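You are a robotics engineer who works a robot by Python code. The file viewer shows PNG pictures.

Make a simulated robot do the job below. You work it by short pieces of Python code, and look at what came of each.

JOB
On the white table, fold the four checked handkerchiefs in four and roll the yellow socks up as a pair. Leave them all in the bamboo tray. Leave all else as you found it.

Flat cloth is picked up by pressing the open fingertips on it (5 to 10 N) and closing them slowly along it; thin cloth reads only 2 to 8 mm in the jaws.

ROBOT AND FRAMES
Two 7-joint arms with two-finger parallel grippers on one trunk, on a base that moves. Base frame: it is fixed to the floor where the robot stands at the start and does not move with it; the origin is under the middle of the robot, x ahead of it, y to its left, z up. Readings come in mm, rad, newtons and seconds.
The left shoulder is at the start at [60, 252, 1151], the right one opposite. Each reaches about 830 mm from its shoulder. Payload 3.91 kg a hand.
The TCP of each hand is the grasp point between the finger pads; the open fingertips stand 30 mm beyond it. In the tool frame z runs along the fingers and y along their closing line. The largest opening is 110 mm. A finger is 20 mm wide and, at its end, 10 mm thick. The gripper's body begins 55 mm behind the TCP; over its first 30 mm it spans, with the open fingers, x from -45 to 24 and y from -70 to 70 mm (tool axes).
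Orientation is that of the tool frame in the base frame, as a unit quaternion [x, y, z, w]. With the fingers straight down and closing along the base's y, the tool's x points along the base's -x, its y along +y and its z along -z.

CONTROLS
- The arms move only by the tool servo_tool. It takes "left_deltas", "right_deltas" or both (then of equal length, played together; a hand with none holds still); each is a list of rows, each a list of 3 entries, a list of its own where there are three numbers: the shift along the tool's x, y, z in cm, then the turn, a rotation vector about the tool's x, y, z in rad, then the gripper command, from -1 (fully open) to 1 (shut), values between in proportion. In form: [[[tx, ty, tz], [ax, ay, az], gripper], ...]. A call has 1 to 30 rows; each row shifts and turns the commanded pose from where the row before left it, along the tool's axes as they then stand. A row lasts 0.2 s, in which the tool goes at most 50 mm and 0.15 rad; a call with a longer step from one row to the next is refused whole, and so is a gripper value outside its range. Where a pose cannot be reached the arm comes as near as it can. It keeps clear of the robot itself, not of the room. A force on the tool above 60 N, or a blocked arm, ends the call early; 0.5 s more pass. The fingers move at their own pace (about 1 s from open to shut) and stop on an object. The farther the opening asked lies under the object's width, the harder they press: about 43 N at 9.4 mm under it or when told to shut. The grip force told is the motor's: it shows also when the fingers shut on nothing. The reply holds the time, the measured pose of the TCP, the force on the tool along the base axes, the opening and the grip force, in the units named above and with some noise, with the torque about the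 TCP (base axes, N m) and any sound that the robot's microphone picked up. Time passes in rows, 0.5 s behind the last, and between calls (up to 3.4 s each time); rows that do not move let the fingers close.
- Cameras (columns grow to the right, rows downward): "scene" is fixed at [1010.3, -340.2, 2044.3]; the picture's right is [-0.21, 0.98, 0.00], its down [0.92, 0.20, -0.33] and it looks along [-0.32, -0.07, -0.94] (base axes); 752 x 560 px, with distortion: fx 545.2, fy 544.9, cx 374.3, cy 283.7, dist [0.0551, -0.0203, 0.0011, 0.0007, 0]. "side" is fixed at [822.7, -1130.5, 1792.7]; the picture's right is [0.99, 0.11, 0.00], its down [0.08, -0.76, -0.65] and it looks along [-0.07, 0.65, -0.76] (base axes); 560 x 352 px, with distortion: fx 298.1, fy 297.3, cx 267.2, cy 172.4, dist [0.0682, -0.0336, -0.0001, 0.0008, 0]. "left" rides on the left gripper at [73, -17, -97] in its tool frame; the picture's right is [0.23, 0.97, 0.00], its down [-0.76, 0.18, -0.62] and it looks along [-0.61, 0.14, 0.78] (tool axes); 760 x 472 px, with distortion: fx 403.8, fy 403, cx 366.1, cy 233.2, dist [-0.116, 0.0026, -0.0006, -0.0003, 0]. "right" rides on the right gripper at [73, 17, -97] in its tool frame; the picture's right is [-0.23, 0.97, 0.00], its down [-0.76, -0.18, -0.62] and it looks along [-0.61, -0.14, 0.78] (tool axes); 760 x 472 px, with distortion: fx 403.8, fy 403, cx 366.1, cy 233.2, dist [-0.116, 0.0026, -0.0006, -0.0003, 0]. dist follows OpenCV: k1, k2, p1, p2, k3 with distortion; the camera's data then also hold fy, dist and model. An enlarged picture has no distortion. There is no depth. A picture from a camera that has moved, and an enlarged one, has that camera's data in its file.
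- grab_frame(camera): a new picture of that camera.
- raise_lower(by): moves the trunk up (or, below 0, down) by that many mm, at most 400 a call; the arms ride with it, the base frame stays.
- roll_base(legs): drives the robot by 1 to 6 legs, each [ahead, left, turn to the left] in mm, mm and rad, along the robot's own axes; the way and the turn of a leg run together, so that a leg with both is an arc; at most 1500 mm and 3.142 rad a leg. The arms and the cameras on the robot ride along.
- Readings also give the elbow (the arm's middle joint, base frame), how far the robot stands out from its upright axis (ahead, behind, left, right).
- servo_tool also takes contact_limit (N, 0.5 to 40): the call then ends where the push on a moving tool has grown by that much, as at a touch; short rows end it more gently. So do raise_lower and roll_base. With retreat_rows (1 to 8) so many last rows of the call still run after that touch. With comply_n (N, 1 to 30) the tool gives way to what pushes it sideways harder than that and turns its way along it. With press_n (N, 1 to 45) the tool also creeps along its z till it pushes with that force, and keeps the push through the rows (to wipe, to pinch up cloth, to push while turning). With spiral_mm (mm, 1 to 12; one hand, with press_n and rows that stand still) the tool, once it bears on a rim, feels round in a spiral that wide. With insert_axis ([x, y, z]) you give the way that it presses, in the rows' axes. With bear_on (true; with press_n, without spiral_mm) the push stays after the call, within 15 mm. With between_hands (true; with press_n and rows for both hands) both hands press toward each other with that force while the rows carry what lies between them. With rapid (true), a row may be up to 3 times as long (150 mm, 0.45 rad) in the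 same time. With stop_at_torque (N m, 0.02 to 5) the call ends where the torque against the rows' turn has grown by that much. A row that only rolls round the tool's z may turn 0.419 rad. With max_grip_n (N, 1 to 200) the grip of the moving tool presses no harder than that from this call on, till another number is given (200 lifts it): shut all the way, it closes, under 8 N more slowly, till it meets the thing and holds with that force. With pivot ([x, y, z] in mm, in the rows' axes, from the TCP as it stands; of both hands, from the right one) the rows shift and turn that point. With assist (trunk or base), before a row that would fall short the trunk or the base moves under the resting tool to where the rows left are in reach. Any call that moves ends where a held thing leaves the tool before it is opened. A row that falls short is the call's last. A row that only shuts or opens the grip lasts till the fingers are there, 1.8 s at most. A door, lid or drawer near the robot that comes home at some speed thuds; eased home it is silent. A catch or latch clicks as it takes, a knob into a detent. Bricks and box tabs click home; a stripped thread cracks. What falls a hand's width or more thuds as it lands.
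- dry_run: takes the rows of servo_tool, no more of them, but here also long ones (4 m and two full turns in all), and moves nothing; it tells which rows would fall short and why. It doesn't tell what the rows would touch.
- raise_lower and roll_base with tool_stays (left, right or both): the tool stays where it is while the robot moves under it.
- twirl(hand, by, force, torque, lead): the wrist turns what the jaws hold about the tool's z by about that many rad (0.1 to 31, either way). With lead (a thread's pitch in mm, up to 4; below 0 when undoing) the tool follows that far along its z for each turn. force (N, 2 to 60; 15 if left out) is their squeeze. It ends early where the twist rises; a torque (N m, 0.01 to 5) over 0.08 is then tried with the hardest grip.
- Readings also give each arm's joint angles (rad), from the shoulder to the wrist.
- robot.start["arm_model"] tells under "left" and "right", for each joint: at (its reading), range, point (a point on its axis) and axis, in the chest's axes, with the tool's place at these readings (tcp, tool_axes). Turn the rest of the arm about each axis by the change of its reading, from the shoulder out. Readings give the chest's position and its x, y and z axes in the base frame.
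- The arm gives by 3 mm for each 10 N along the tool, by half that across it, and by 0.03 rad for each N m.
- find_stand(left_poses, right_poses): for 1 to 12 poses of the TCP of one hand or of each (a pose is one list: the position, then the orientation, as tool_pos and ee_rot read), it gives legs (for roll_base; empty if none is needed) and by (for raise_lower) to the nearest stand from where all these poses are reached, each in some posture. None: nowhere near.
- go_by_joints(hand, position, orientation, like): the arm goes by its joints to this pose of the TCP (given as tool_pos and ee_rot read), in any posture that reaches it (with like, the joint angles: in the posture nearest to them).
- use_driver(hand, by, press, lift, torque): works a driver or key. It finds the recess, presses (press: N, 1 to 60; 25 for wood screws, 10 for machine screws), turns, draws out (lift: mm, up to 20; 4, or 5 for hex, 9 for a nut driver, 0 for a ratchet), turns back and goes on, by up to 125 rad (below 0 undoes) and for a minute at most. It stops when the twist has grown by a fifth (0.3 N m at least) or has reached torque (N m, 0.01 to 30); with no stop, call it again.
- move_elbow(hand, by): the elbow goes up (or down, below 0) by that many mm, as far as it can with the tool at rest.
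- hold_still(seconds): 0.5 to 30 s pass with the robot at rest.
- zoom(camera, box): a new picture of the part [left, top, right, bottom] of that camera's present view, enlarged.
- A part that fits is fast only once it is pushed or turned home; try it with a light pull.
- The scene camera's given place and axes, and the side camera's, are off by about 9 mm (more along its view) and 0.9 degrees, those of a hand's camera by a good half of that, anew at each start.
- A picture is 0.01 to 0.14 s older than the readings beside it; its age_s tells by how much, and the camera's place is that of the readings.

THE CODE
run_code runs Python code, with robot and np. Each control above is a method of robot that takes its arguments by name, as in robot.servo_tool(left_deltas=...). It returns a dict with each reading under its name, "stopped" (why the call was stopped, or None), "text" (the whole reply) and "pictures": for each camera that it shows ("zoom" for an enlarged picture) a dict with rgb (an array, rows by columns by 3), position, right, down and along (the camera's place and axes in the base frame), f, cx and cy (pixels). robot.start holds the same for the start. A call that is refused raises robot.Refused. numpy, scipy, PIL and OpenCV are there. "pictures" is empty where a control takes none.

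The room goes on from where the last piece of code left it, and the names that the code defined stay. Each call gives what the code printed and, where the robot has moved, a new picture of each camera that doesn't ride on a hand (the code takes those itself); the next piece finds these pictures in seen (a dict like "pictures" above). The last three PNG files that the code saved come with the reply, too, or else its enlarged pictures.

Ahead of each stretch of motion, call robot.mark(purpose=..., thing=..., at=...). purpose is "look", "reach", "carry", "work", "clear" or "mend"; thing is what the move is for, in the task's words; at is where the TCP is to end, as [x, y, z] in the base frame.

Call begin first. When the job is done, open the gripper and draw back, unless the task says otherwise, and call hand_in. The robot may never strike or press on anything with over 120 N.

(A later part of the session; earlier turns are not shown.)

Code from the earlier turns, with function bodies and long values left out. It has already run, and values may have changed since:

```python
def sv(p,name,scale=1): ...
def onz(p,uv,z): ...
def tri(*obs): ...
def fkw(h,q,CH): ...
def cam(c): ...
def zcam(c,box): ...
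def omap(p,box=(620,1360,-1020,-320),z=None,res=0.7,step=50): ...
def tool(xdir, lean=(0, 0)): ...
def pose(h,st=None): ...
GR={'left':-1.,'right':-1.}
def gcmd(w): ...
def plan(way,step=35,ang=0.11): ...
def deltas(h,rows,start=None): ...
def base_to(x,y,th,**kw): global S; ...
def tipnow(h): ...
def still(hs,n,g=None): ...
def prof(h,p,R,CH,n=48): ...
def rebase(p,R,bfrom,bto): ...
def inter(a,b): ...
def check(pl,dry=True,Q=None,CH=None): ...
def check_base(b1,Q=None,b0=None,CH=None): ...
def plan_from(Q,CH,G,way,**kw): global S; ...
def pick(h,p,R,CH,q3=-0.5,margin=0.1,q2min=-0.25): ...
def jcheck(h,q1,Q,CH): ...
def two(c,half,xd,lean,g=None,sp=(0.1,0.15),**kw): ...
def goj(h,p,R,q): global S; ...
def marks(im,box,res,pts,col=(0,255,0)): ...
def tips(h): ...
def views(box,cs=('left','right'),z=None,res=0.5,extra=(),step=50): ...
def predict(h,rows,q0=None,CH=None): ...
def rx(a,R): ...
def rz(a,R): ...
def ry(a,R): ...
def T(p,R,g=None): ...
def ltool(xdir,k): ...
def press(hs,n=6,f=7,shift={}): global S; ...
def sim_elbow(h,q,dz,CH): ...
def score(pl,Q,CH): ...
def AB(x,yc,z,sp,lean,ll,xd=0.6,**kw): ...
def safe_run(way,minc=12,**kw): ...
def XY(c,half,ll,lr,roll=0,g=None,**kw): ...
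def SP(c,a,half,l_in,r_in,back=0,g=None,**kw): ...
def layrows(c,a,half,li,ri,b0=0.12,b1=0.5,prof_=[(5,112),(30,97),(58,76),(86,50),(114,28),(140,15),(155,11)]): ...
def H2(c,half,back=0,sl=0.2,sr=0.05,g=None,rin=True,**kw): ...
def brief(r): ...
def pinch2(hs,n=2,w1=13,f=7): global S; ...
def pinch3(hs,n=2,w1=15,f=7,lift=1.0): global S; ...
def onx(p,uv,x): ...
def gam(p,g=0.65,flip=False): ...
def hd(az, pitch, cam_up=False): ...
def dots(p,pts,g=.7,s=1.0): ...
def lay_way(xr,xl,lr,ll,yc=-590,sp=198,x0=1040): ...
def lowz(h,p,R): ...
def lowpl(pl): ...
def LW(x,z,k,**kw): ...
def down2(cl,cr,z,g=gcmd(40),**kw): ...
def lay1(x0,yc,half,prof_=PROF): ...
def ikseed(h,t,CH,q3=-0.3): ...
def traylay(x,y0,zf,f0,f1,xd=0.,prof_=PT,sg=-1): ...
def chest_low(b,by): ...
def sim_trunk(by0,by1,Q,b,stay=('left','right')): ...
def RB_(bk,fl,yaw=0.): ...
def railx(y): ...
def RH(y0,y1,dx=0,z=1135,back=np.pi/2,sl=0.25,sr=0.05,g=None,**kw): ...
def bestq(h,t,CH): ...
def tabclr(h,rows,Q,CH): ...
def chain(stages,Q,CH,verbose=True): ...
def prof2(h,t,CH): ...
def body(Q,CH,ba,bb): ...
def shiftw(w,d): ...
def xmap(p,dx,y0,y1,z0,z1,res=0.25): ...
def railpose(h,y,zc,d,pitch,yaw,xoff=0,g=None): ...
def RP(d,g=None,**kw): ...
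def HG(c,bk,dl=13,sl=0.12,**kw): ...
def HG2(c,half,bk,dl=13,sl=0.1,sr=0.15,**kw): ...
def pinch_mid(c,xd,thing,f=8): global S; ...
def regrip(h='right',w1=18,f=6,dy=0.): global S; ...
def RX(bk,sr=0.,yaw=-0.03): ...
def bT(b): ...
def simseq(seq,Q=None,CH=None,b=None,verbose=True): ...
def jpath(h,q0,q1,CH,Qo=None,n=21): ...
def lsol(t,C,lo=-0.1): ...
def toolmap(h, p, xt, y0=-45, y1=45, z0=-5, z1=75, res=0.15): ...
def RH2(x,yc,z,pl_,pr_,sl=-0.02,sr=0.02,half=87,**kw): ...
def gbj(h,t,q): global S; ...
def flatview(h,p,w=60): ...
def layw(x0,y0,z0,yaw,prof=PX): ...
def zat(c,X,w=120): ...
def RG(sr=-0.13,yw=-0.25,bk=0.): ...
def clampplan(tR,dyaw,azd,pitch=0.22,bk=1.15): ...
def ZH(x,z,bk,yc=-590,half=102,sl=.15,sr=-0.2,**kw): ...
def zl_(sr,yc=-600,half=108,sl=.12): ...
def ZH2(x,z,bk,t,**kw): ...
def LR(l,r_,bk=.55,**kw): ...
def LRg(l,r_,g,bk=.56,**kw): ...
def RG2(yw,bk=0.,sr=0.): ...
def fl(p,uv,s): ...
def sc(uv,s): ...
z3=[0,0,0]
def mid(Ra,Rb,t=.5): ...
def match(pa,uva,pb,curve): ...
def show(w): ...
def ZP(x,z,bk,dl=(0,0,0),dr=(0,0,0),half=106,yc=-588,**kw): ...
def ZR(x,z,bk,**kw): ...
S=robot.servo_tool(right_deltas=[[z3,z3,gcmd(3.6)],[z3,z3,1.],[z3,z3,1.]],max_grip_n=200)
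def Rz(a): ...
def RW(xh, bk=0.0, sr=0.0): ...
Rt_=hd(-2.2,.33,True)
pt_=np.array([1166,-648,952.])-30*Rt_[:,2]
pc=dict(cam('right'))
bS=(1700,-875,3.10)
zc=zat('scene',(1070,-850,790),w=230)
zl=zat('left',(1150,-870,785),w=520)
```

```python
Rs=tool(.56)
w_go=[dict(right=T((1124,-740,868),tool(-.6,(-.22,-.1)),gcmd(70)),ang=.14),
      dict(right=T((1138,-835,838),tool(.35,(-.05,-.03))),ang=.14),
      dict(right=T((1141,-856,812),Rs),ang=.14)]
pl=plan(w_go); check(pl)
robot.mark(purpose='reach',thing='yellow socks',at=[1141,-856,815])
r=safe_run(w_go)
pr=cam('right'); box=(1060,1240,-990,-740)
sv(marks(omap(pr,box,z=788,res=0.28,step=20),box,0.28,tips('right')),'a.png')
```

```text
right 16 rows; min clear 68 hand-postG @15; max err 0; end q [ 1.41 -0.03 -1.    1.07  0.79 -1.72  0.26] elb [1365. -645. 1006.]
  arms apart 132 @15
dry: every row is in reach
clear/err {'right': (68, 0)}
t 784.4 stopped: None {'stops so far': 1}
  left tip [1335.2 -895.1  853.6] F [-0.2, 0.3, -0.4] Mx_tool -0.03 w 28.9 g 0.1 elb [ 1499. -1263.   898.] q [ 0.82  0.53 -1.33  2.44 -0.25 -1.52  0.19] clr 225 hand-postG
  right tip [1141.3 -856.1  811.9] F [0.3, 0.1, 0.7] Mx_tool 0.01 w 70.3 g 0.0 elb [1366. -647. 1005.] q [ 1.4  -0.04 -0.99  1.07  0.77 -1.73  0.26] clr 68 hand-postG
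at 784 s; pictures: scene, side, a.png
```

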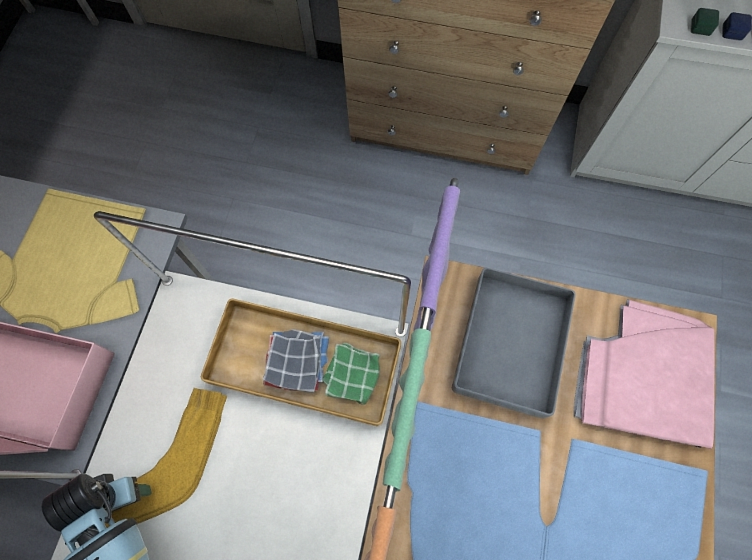

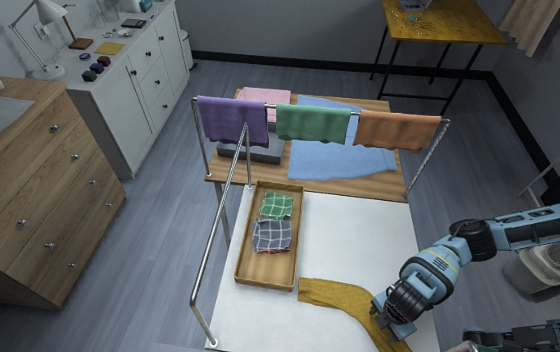

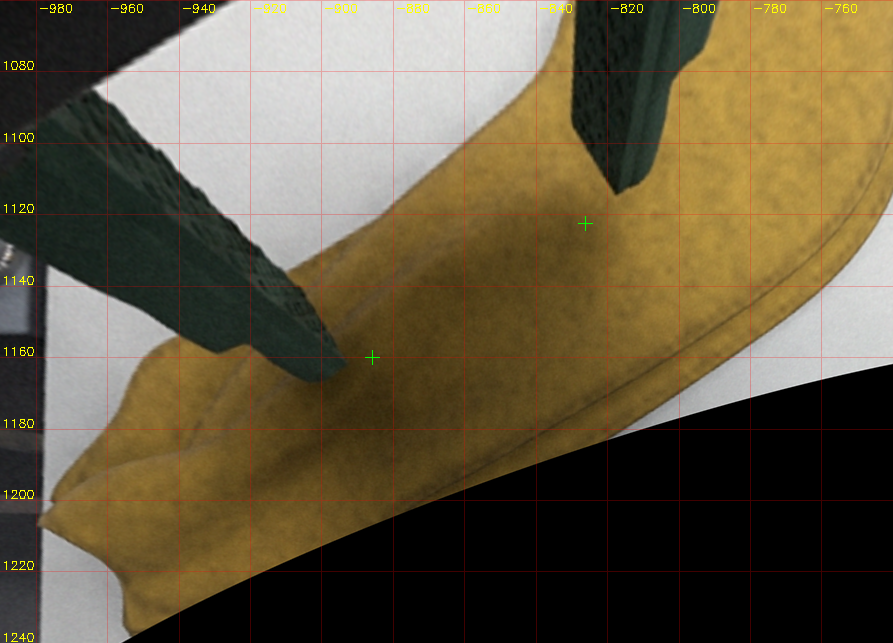

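```python
D=still(['right'],9); Rn=pose('right')[1]
D['right_deltas'][0][0]=list(map(float,Rn.T@np.array([4,2,-10.])/10))
D['right_deltas'][1][0]=list(map(float,Rn.T@np.array([0,0,-8.])/10))
r=robot.servo_tool(**D,press_n=9); S=r; brief(r)
D={'right_deltas':[[z3,z3,float(g)] for g in np.linspace(GR['right'],gcmd(20),10)[1:]]}
r=robot.servo_tool(**D,press_n=9); S=r; GR['right']=gcmd(20); brief(r)
zl=zat('left',(1150,-870,800),w=420); sv(gam(zl,.7,True),'b.png',1.3)
pr=cam('right'); sv(gam(pr,.7),'a.png',1.3)
```

```text
t 786.4 stopped: None {'stops so far': 1}
  left tip [1335.7 -895.2  853.4] F [-0.2, 0.2, -0.4] Mx_tool -0.04 w 28.9 g 0.0 elb [ 1499. -1263.   898.] q [ 0.82  0.53 -1.33  2.44 -0.25 -1.52  0.19] clr 225 hand-postG
  right tip [1144.9 -854.2  783.4] F [0.9, 0.8, 7.7] Mx_tool 0.07 w 70.3 g 0.1 elb [1373. -647.  993.] q [ 1.36 -0.04 -1.    1.04  0.74 -1.67  0.24] clr 71 hand-postG
t 790.2 stopped: None {'stops so far': 1}
  left tip [1335.7 -895.2  853.7] F [-0.3, 0.3, -0.3] Mx_tool -0.03 w 28.9 g 0.0 elb [ 1499. -1263.   898.] q [ 0.82  0.53 -1.33  2.44 -0.25 -1.52  0.19] clr 225 hand-postG
  right tip [1144.8 -854.8  783.3] F [1.0, 0.9, 8.9] Mx_tool 0.06 w 20.0 g 1.8 elb [1373. -648.  993.] q [ 1.36 -0.04 -1.    1.04  0.74 -1.67  0.24] clr 71 hand-postG
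at 790 s; pictures: scene, side, b.png, a.png
```

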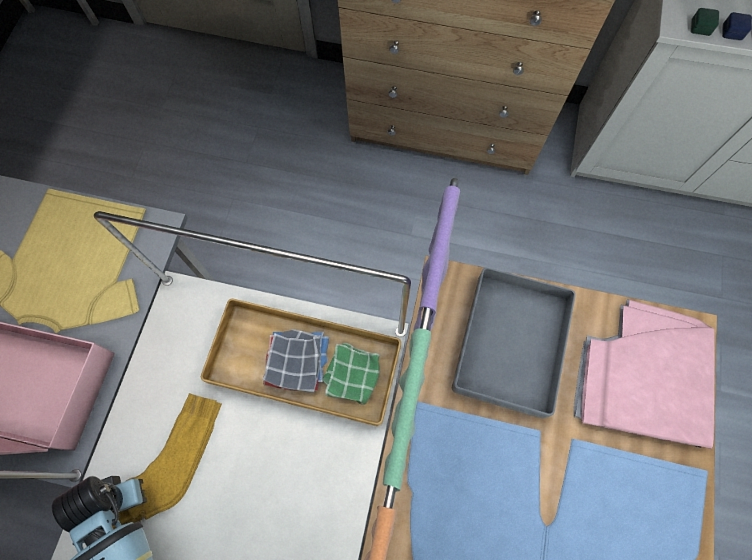

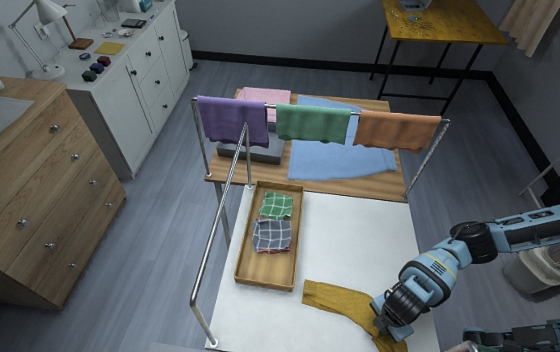

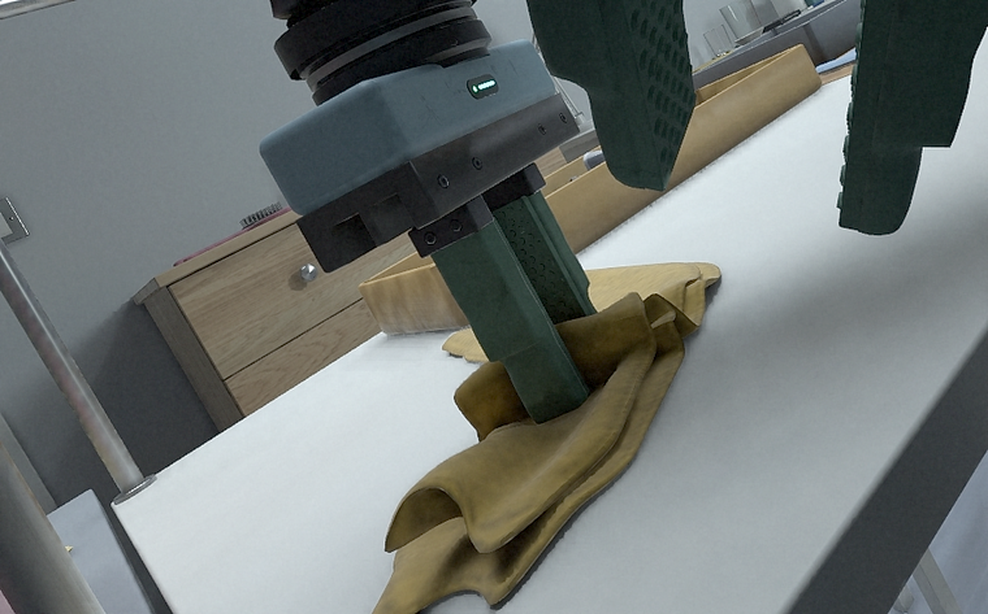

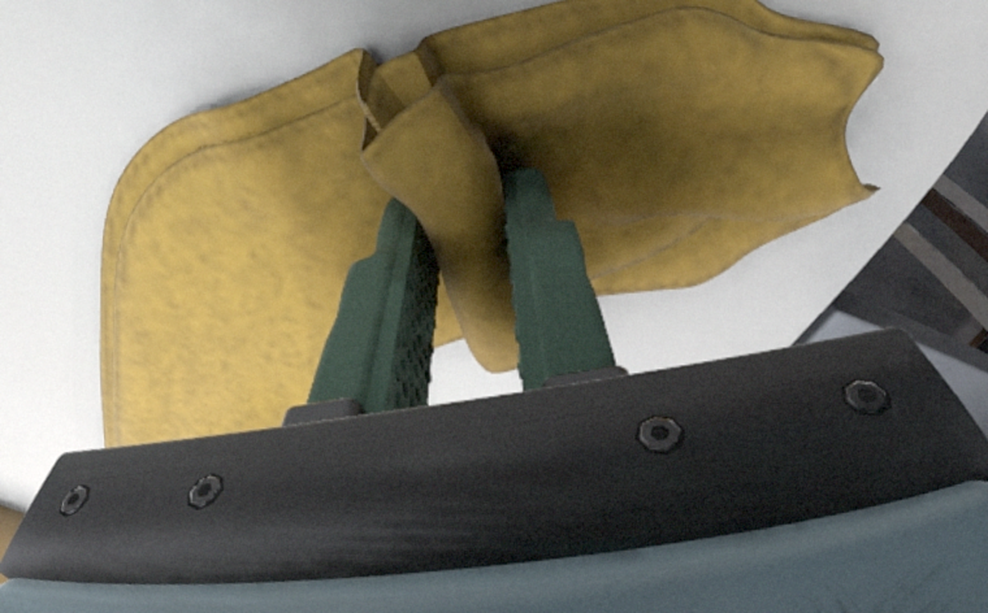

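```python
S=robot.servo_tool(right_deltas=[[[0,0,-.02],z3,1.] for i in range(5)]); GR['right']=1.; brief(S)
robot.mark(purpose='carry',thing='yellow socks',at=[1192,-690,991])
r=safe_run([dict(right=T((1143,-853,810),Rs),step=13),dict(right=T((1136,-848,875),tool(.56,(-.12,-.06))),step=22)])
zl=zat('left',(1150,-870,820),w=420); sv(gam(zl,.7,True),'b.png',1.3)
pr=cam('right'); sv(gam(pr,.7),'a.png',1.3)
```

```text
t 791.8 stopped: None {'stops so far': 1}
  left tip [1335.5 -895.3  853.7] F [-0.2, 0.3, -0.4] Mx_tool -0.03 w 28.9 g 0.3 elb [ 1499. -1263.   898.] q [ 0.82  0.53 -1.33  2.44 -0.25 -1.52  0.19] clr 225 hand-postG
  right tip [1144.6 -854.7  783.5] F [-0.4, -0.9, 8.5] Mx_tool 0.02 w 8.1 g 26.2 elb [1374. -647.  992.] q [ 1.36 -0.04 -1.    1.04  0.74 -1.67  0.24] clr 71 hand-postG
clear/err {'right': (71, 0)}
t 793.6 stopped: None {'stops so far': 1}
  left tip [1335.1 -895.4  853.5] F [-0.1, 0.1, -0.3] Mx_tool -0.02 w 28.9 g 0.0 elb [ 1499. -1263.   898.] q [ 0.82  0.53 -1.33  2.44 -0.25 -1.52  0.19] clr 225 hand-postG
  right tip [1135.8 -847.   871.8] F [0.4, -0.3, 0.4] Mx_tool 0.08 w 8.1 g 26.0 elb [1364. -619. 1007.] q [ 1.41  0.04 -0.92  1.31  0.76 -1.8   0.31] clr 84 hand-postG
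at 794 s; pictures: scene, side, b.png, a.png
```

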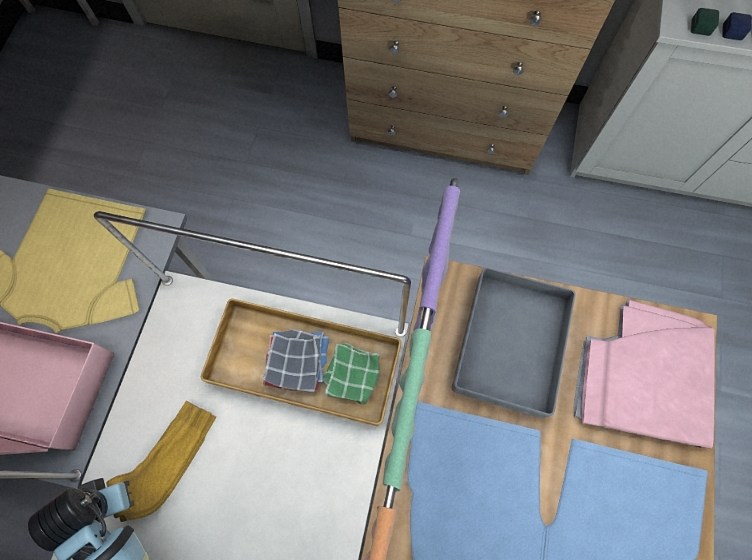

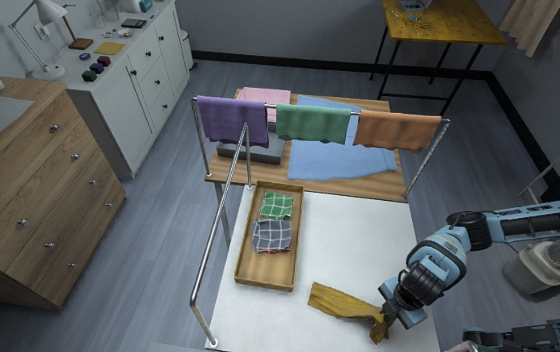

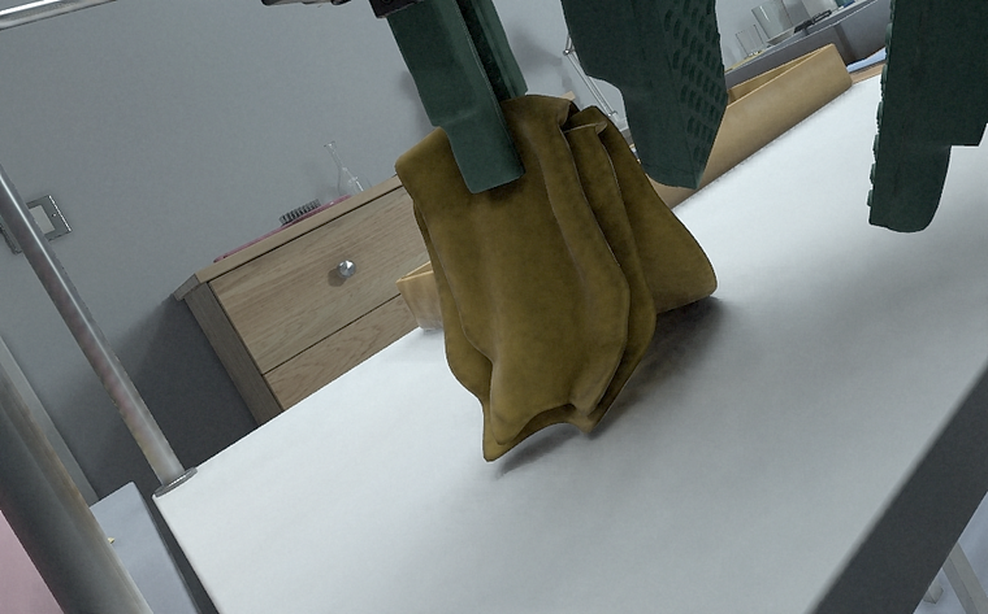

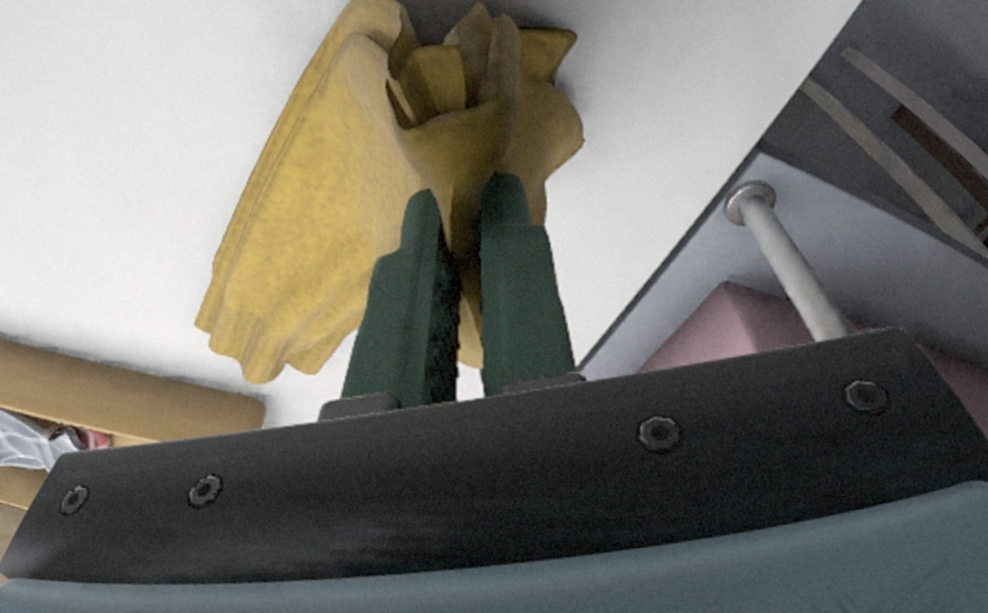

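```python
psi=1.95
w_up=[dict(right=T((1105,-815,985),tool(.7,(-.42,-.2)))),dict(right=T((1090,-770,1065),tool(1.3,(-.6,-.2)))),dict(right=T((1105,-725,1055),RW(psi,.7,.15)))]
check(plan(w_up+[dict(right=T((1180,-690,965),RW(psi,.5,.15)))]))
r=safe_run(w_up,minc=25)
tp=tipnow('right')
zs=zat('side',tp-[0,0,110],w=150); sv(gam(zs,.8),'a.png',1.5)
zc=zat('scene',tp-[0,0,110],w=190); sv(gam(zc,.8),'b.png',1.2)
pl_=cam('left'); sv(gam(pl_,.7,True),'c.png',1.2)
```

```text
right 20 rows; min clear 61 elbow-postW @15; max err 0; end q [ 1.39  0.78 -0.88  2.03  1.13 -1.46 -0.97] elb [1445. -393. 1047.]
  arms apart 164 @0
dry: every row is in reach
clear/err {'right': (61, 0)}
t 797.4 stopped: None {'stops so far': 1}
  left tip [1335.2 -895.2  853.5] F [-0.1, 0.3, -0.2] Mx_tool -0.03 w 28.9 g 0.0 elb [ 1498. -1263.   898.] q [ 0.82  0.53 -1.33  2.44 -0.25 -1.52  0.18] clr 225 hand-postG
  right tip [1105.  -724.5 1054.5] F [0.1, -0.3, 0.5] Mx_tool -0.01 w 7.8 g 24.7 elb [1399. -431. 1072.] q [ 1.55  0.63 -0.84  1.85  1.08 -1.4  -1.02] clr 61 elbow-postW
at 798 s; pictures: scene, side, a.png, b.png, c.png
```

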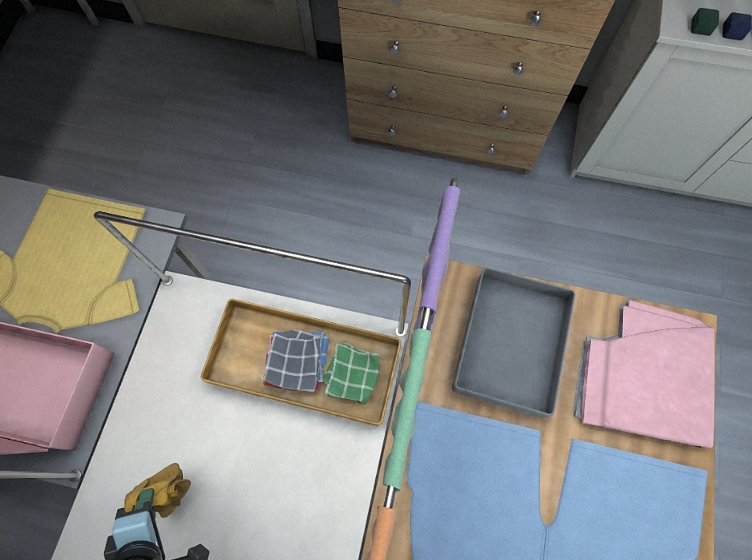

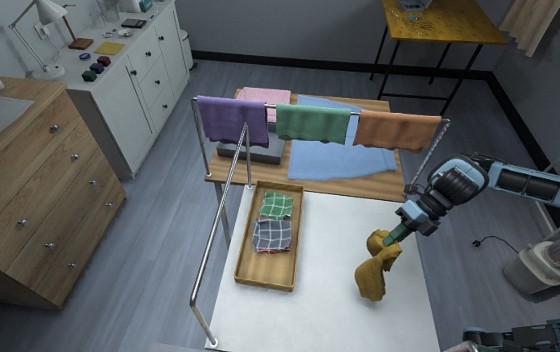

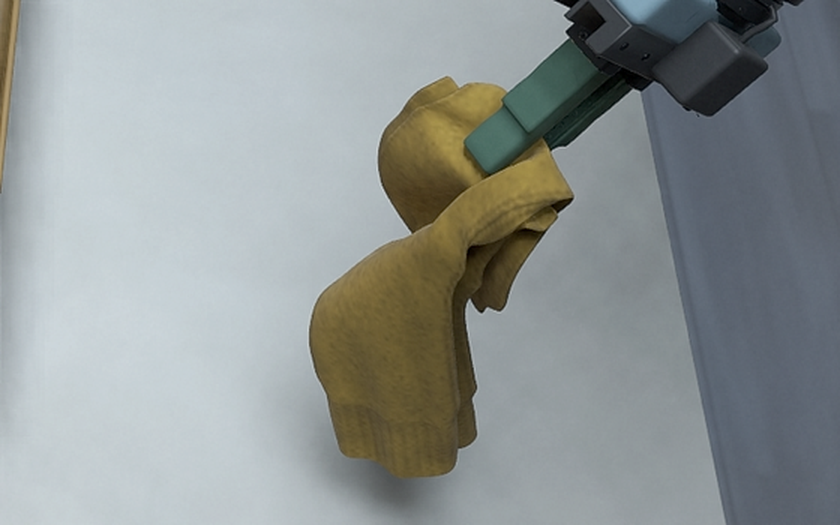

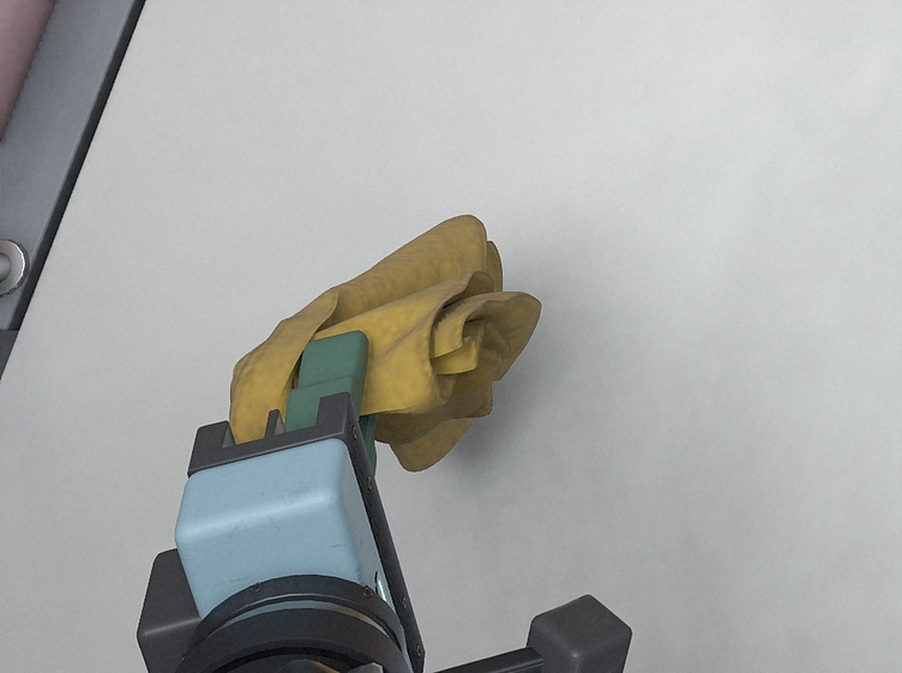

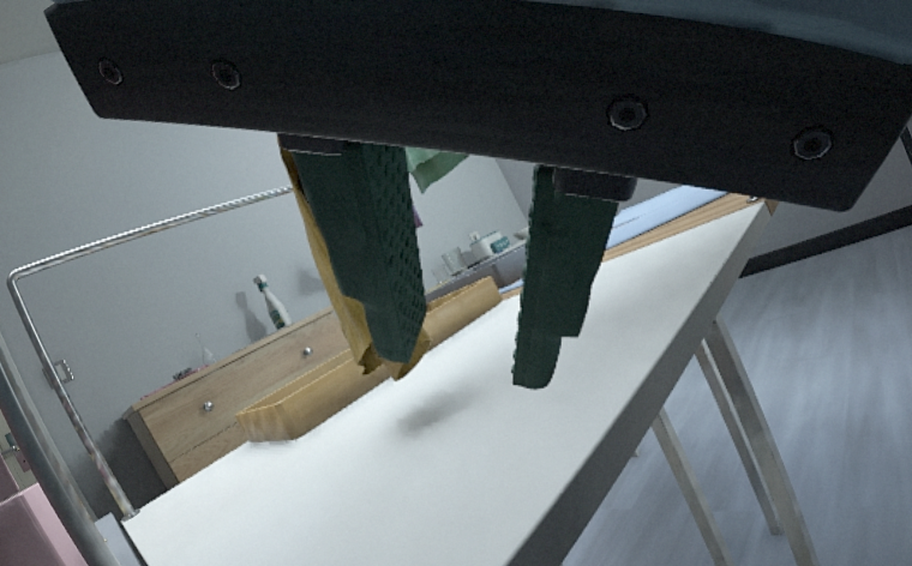

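```python
pr=cam('right'); sv(gam(pr,.7),'a.png',1.3)
zs=zat('side',tp-[0,0,90],w=110); sv(gam(zs,.7),'b.png',1.5)
pts=[tp+[0,0,-z] for z in (0,50,100,150,200,250)]
sv(dots(zs,pts,g=.7,s=1.5),'b.png'); sv(dots(zc,pts,g=.7,s=1.2),'c.png')
```

```text
at 798 s; pictures: a.png, b.png, c.png
```

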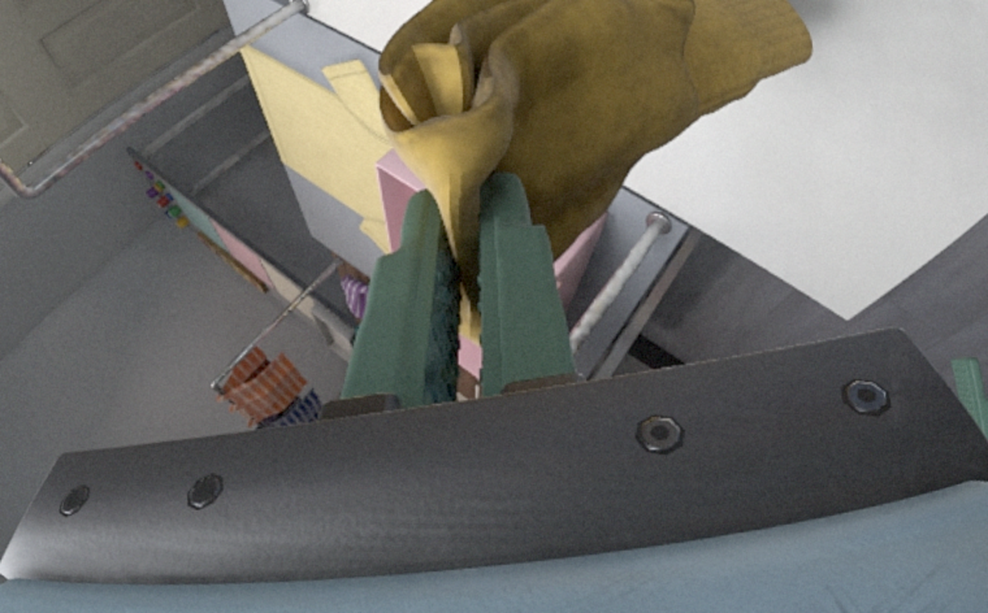

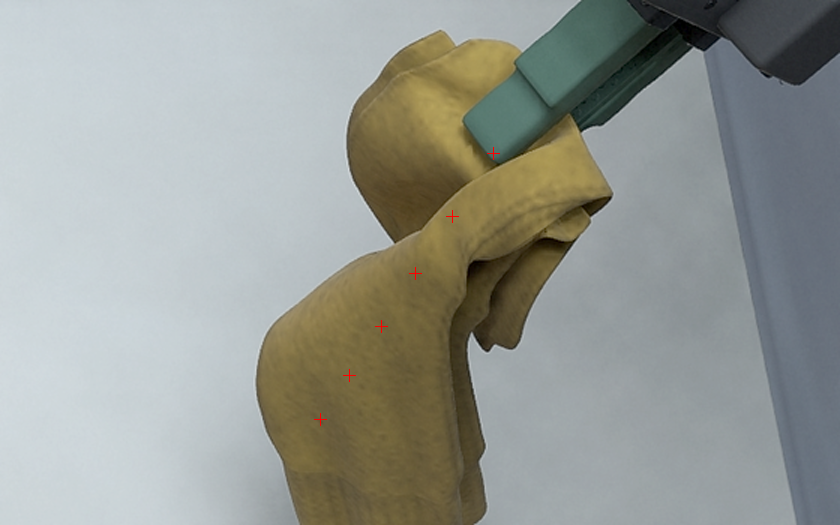

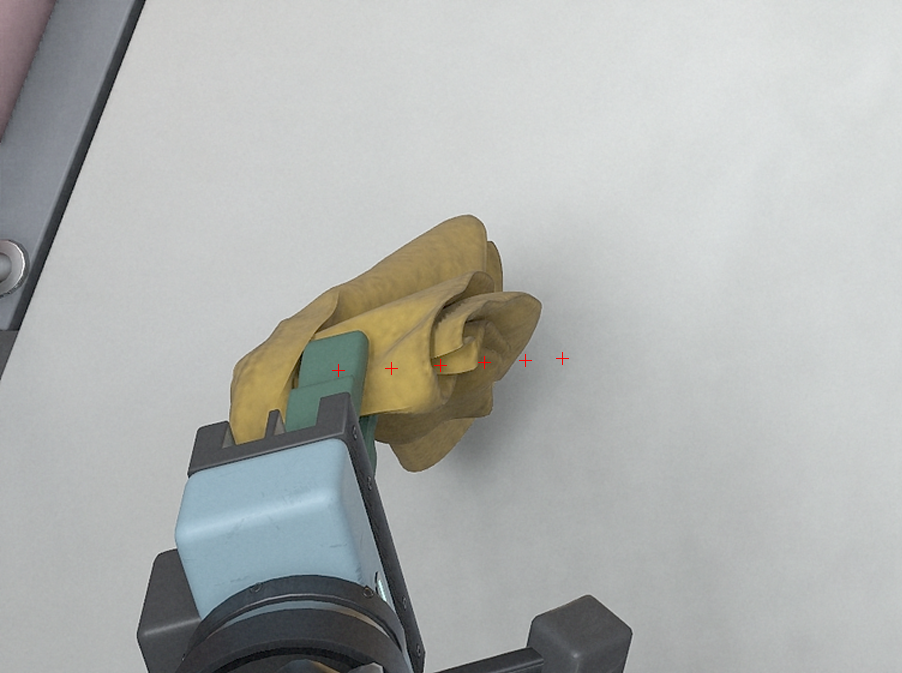

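```python
w_dr=[dict(right=T((1062,-748,1010),RW(psi,.6,.15)),step=25),dict(right=T((1095,-735,962),RW(psi,.48,.18)),step=20),dict(right=T((1145,-715,925),RW(psi,.38,.22)),step=20),dict(right=T((1200,-693,912),RW(psi,.35,.25)),step=20)]
Rup=hd(psi,.28,True)
w_cl=[dict(left=T((1295,-880,880),hd(2.3,.45)@Rz(-1.0)),ang=.14),dict(left=T((1262,-850,900),hd(psi+.1,.33)@Rz(-2.1)),ang=.14),dict(left=T((1245,-790,875),Rup),ang=.14),dict(left=T((1200,-690,845),Rup))]
Q2,C2,_=simseq([('dr',w_dr),('cl',w_cl)])
print(Q2['left'].round(2),fkw('left',Q2['left'],C2)[2][3].round(),Q2['right'].round(2),fkw('right',Q2['right'],C2)[2][3].round())
print(robot.dry_run(right_deltas=deltas('right',plan(w_dr)['right']))['text'])
```

```text
dr       | r clr 65 elbow-postW tab 216 err 0 q6min -1.46 q4 1.58-1.95 end q3 -0.90 q5 1.23 q7 -1.03 | apart 246 n 13
cl       | l clr 113 hand-postG tab 58 err 0 q6min -1.47 q4 1.53-2.44 end q3 -0.57 q5 0.88 q7 2.30 | apart 82 n 32
[ 0.67 -0.12 -0.57  1.53  0.88 -0.76  2.3 ] [ 1525. -1065.   860.] [ 1.32  0.77 -0.9   1.95  1.23 -1.44 -1.03] [1452. -397. 1029.]
every row is in reach
at 798 s; pictures: scene, side
```

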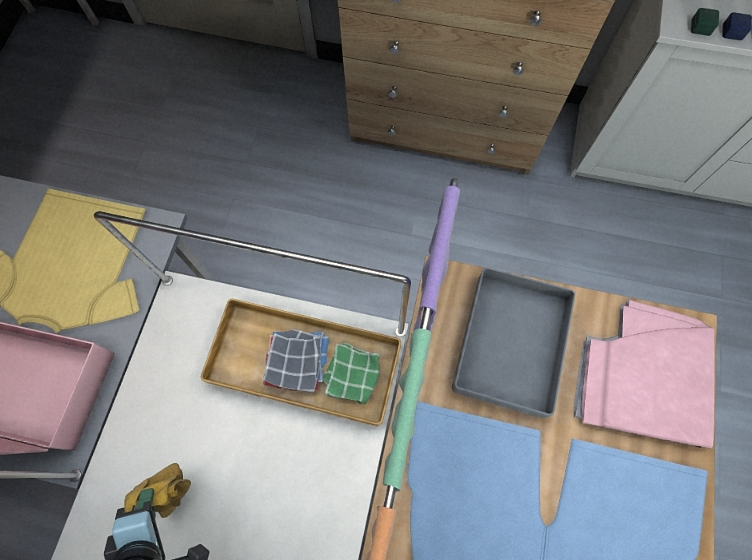

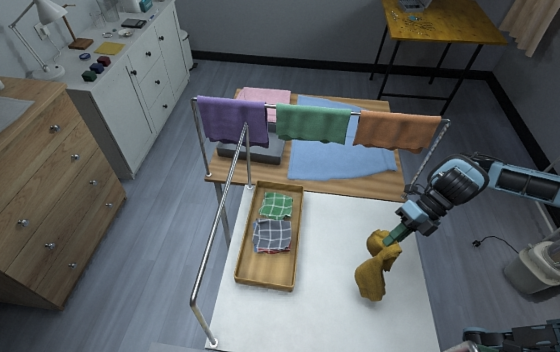

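```python
w_dr=[dict(right=T((1080,-770,1015),RW(psi,.6,.17)),step=25),dict(right=T((1102,-738,968),RW(psi,.48,.2)),step=20),dict(right=T((1140,-705,930),RW(psi,.38,.22)),step=20),dict(right=T((1195,-675,912),RW(psi,.35,.25)),step=20)]
robot.mark(purpose='carry',thing='yellow socks',at=[1202,-664,939])
r=safe_run(w_dr,minc=25)
tp=tipnow('right')
zs=zat('side',tp-[50,50,80],w=150); sv(gam(zs,.8),'a.png',1.5)
zc=zat('scene',tp-[60,60,100],w=200); sv(gam(zc,.8),'b.png',1.2)
pl_=cam('left'); sv(gam(pl_,.7,True),'c.png',1.2)
```

```text
clear/err {'right': (67, 0)}
t 801.7 stopped: None {'stops so far': 1}
  left tip [1335.  -895.5  853.4] F [-0.3, 0.0, -0.3] Mx_tool -0.01 w 28.9 g 0.0 elb [ 1499. -1263.   898.] q [ 0.82  0.53 -1.33  2.44 -0.25 -1.52  0.19] clr 225 hand-postG
  right tip [1196.1 -675.6  912.1] F [0.3, -0.3, 0.5] Mx_tool 0.07 w 7.4 g 24.7 elb [1459. -388. 1034.] q [ 1.31  0.81 -0.89  1.93  1.26 -1.43 -1.08] clr 75 fore-postW
at 803 s; pictures: scene, side, a.png, b.png, c.png
```

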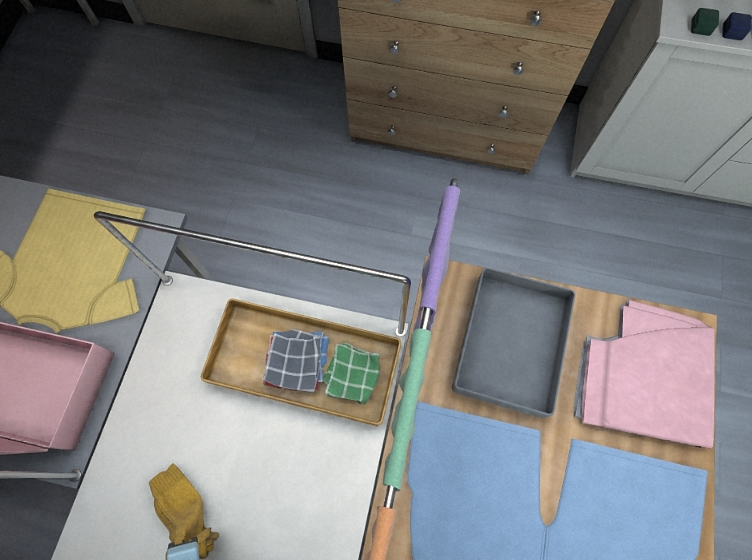

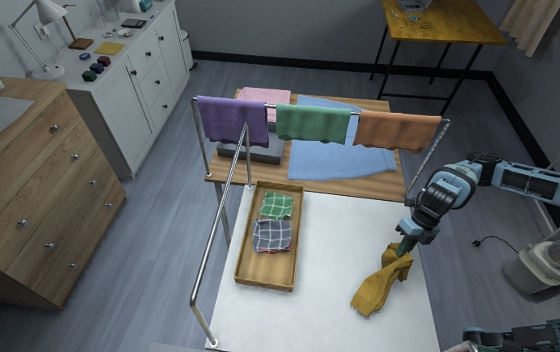

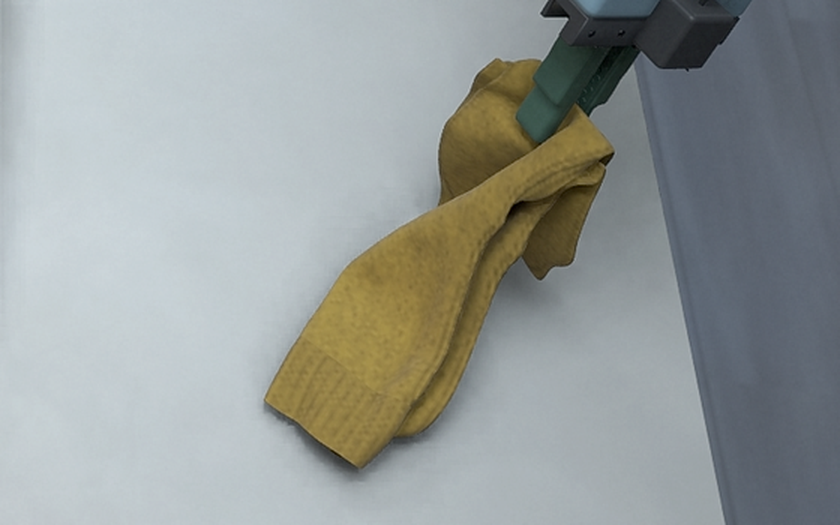

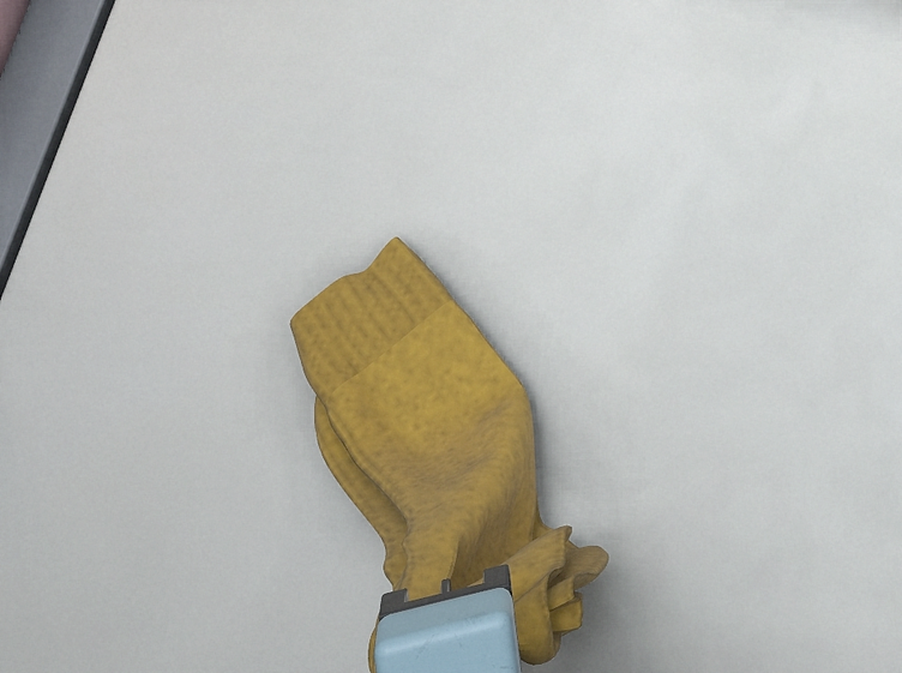

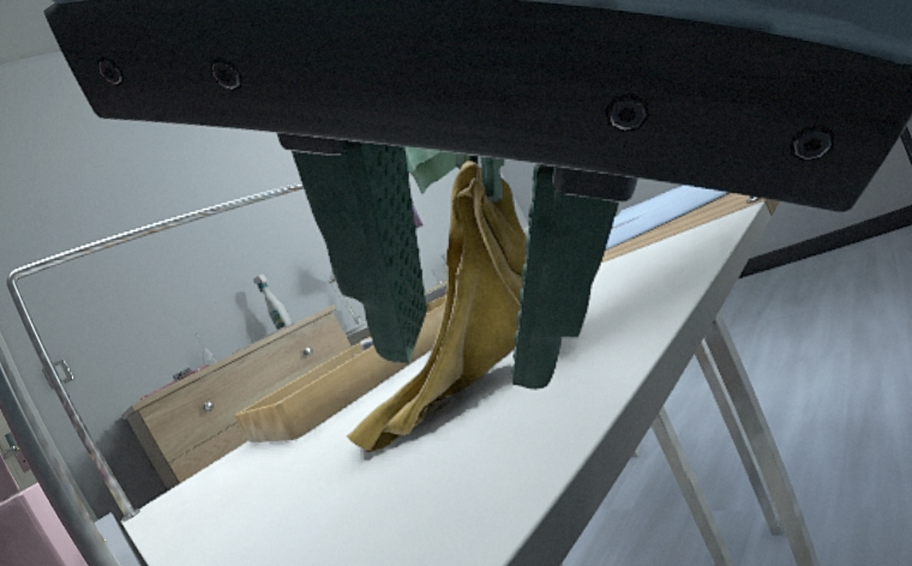

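```python
w_cl=[dict(left=T((1298,-880,880),hd(2.3,.45)@Rz(-1.0)),ang=.14),dict(left=T((1268,-845,900),hd(psi+.1,.33)@Rz(-2.1),gcmd(40)),ang=.14),dict(left=T((1247,-785,872),Rup),ang=.14)]
pl=plan(w_cl); check(pl)
robot.mark(purpose='reach',thing='yellow socks',at=[1212,-705,852])
r=safe_run(w_cl,minc=25)
pl_=cam('left'); sv(gam(pl_,.6),'a.png',1.3)
zs=zat('side',(1205,-700,850),w=100); sv(gam(zs,.7),'b.png',1.5)
pr=cam('right'); sv(gam(pr,.6),'c.png',1.3)
```

```text
left 28 rows; min clear 119 hand-postG @24; max err 0; end q [ 0.44 -0.03 -0.38  1.93  0.89 -1.02  2.29] elb [ 1594. -1102.   841.]
  arms apart 190 @27
dry: every row is in reach
clear/err {'left': (119, 0)}
t 808.8 stopped: None {'stops so far': 1}
  left tip [1247.6 -784.5  872.5] F [-0.5, 0.2, -0.3] Mx_tool -0.04 w 38.9 g 0.1 elb [ 1604. -1078.   842.] q [ 0.41 -0.11 -0.32  1.93  0.87 -1.09  2.22] clr 123 hand-postG
  right tip [1196.  -675.4  912.2] F [0.3, -0.4, 0.5] Mx_tool 0.07 w 7.4 g 24.2 elb [1459. -388. 1034.] q [ 1.31  0.81 -0.89  1.93  1.26 -1.43 -1.08] clr 75 fore-postW
at 809 s; pictures: scene, side, a.png, b.png, c.png
```

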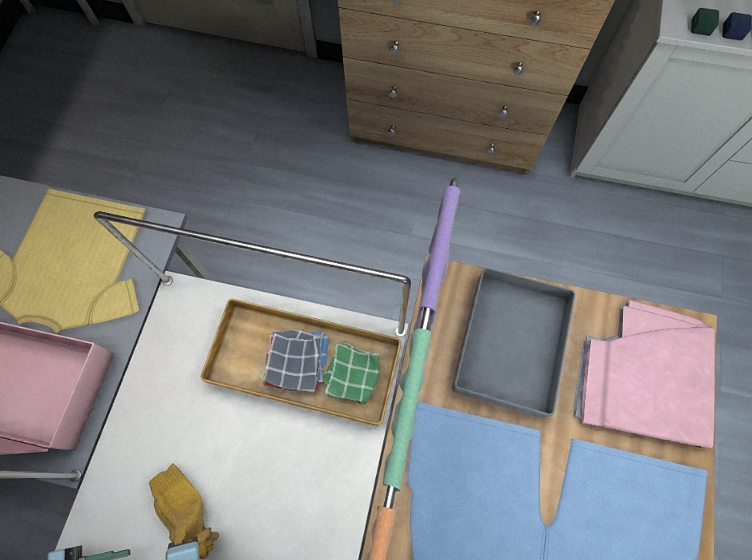

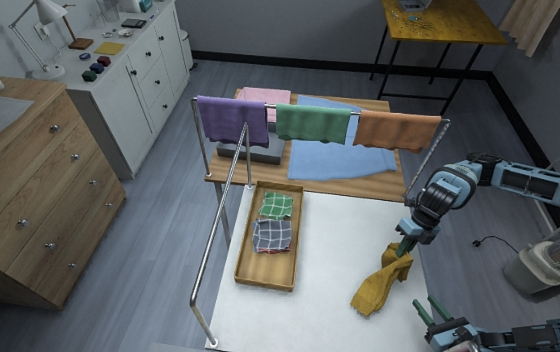

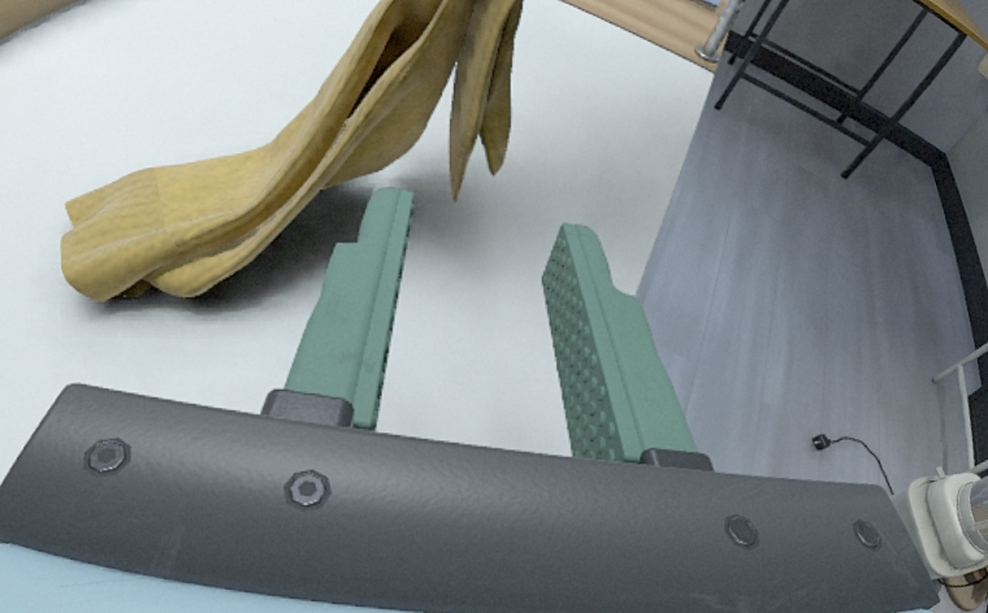

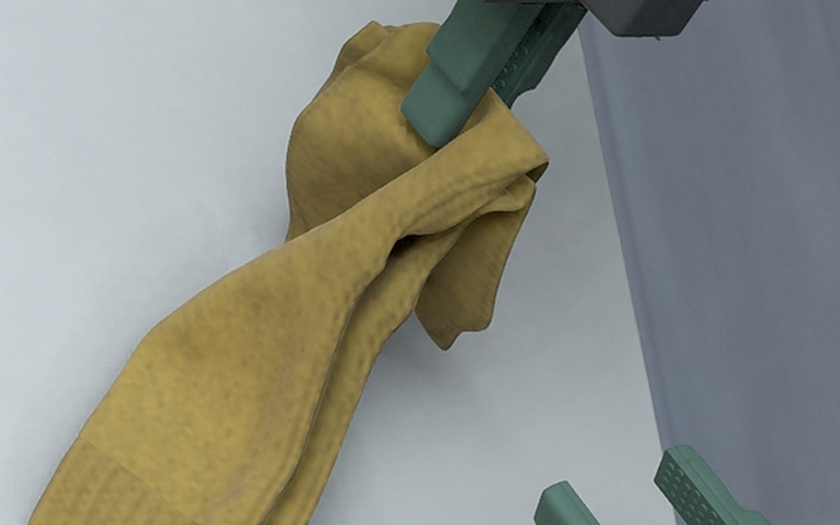

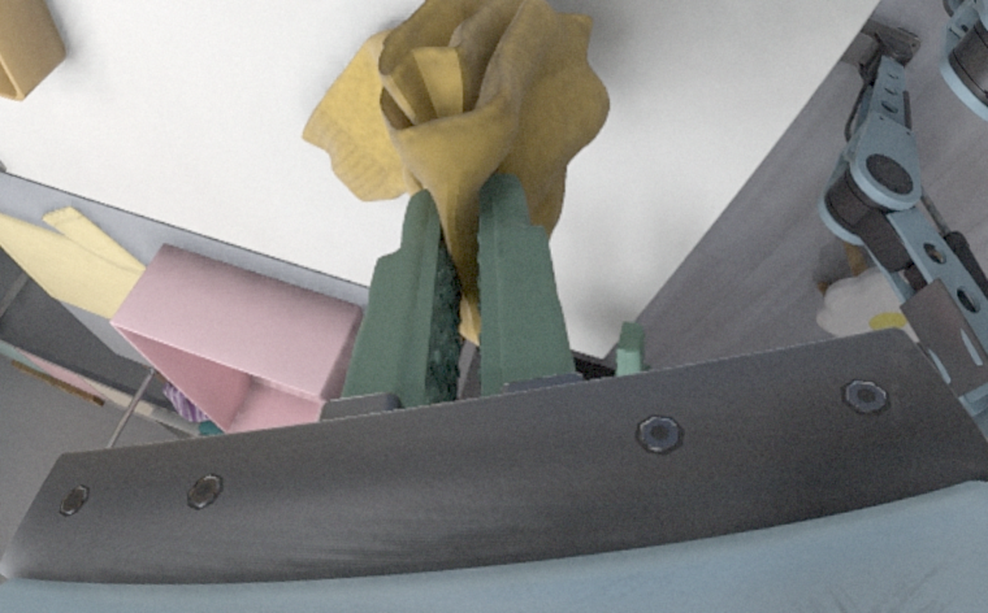

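```python
X1,e=tri((pl_,sc((456,200),1.3)),(zs,sc((446,350),1.5))); print(X1.round(),e)
X2,e=tri((pl_,sc((495,175),1.3)),(zs,sc((488,328),1.5))); print(X2.round(),e)
X3,e=tri((pl_,sc((495,175),1.3)),(pr,sc((588,17),1.3))); print(X3.round(),e)
tl=tipnow('left'); RLn=pose('left')[1]
for X in (X1,X2,X3,tipnow('right')): print((RLn.T@(X-tl)).round())
zl=zcam('left',(240,0,500,162)); sv(gam(zl,.55),'a.png',1.3)
zr=zcam('right',(330,0,530,200)); sv(gam(zr,.55),'b.png',1.3)
```

```text
[1219. -722.  820.] [1.1, 1.1]
[1231. -718.  837.] [0.1, 0.1]
[1217. -672.  799.] [3.8, 3.8]
[-32.  -3.  80.]
[-16.   9.  75.]
[-39.  13. 131.]
[ 71.  -8. 105.]
at 809 s; pictures: a.png, b.png
```

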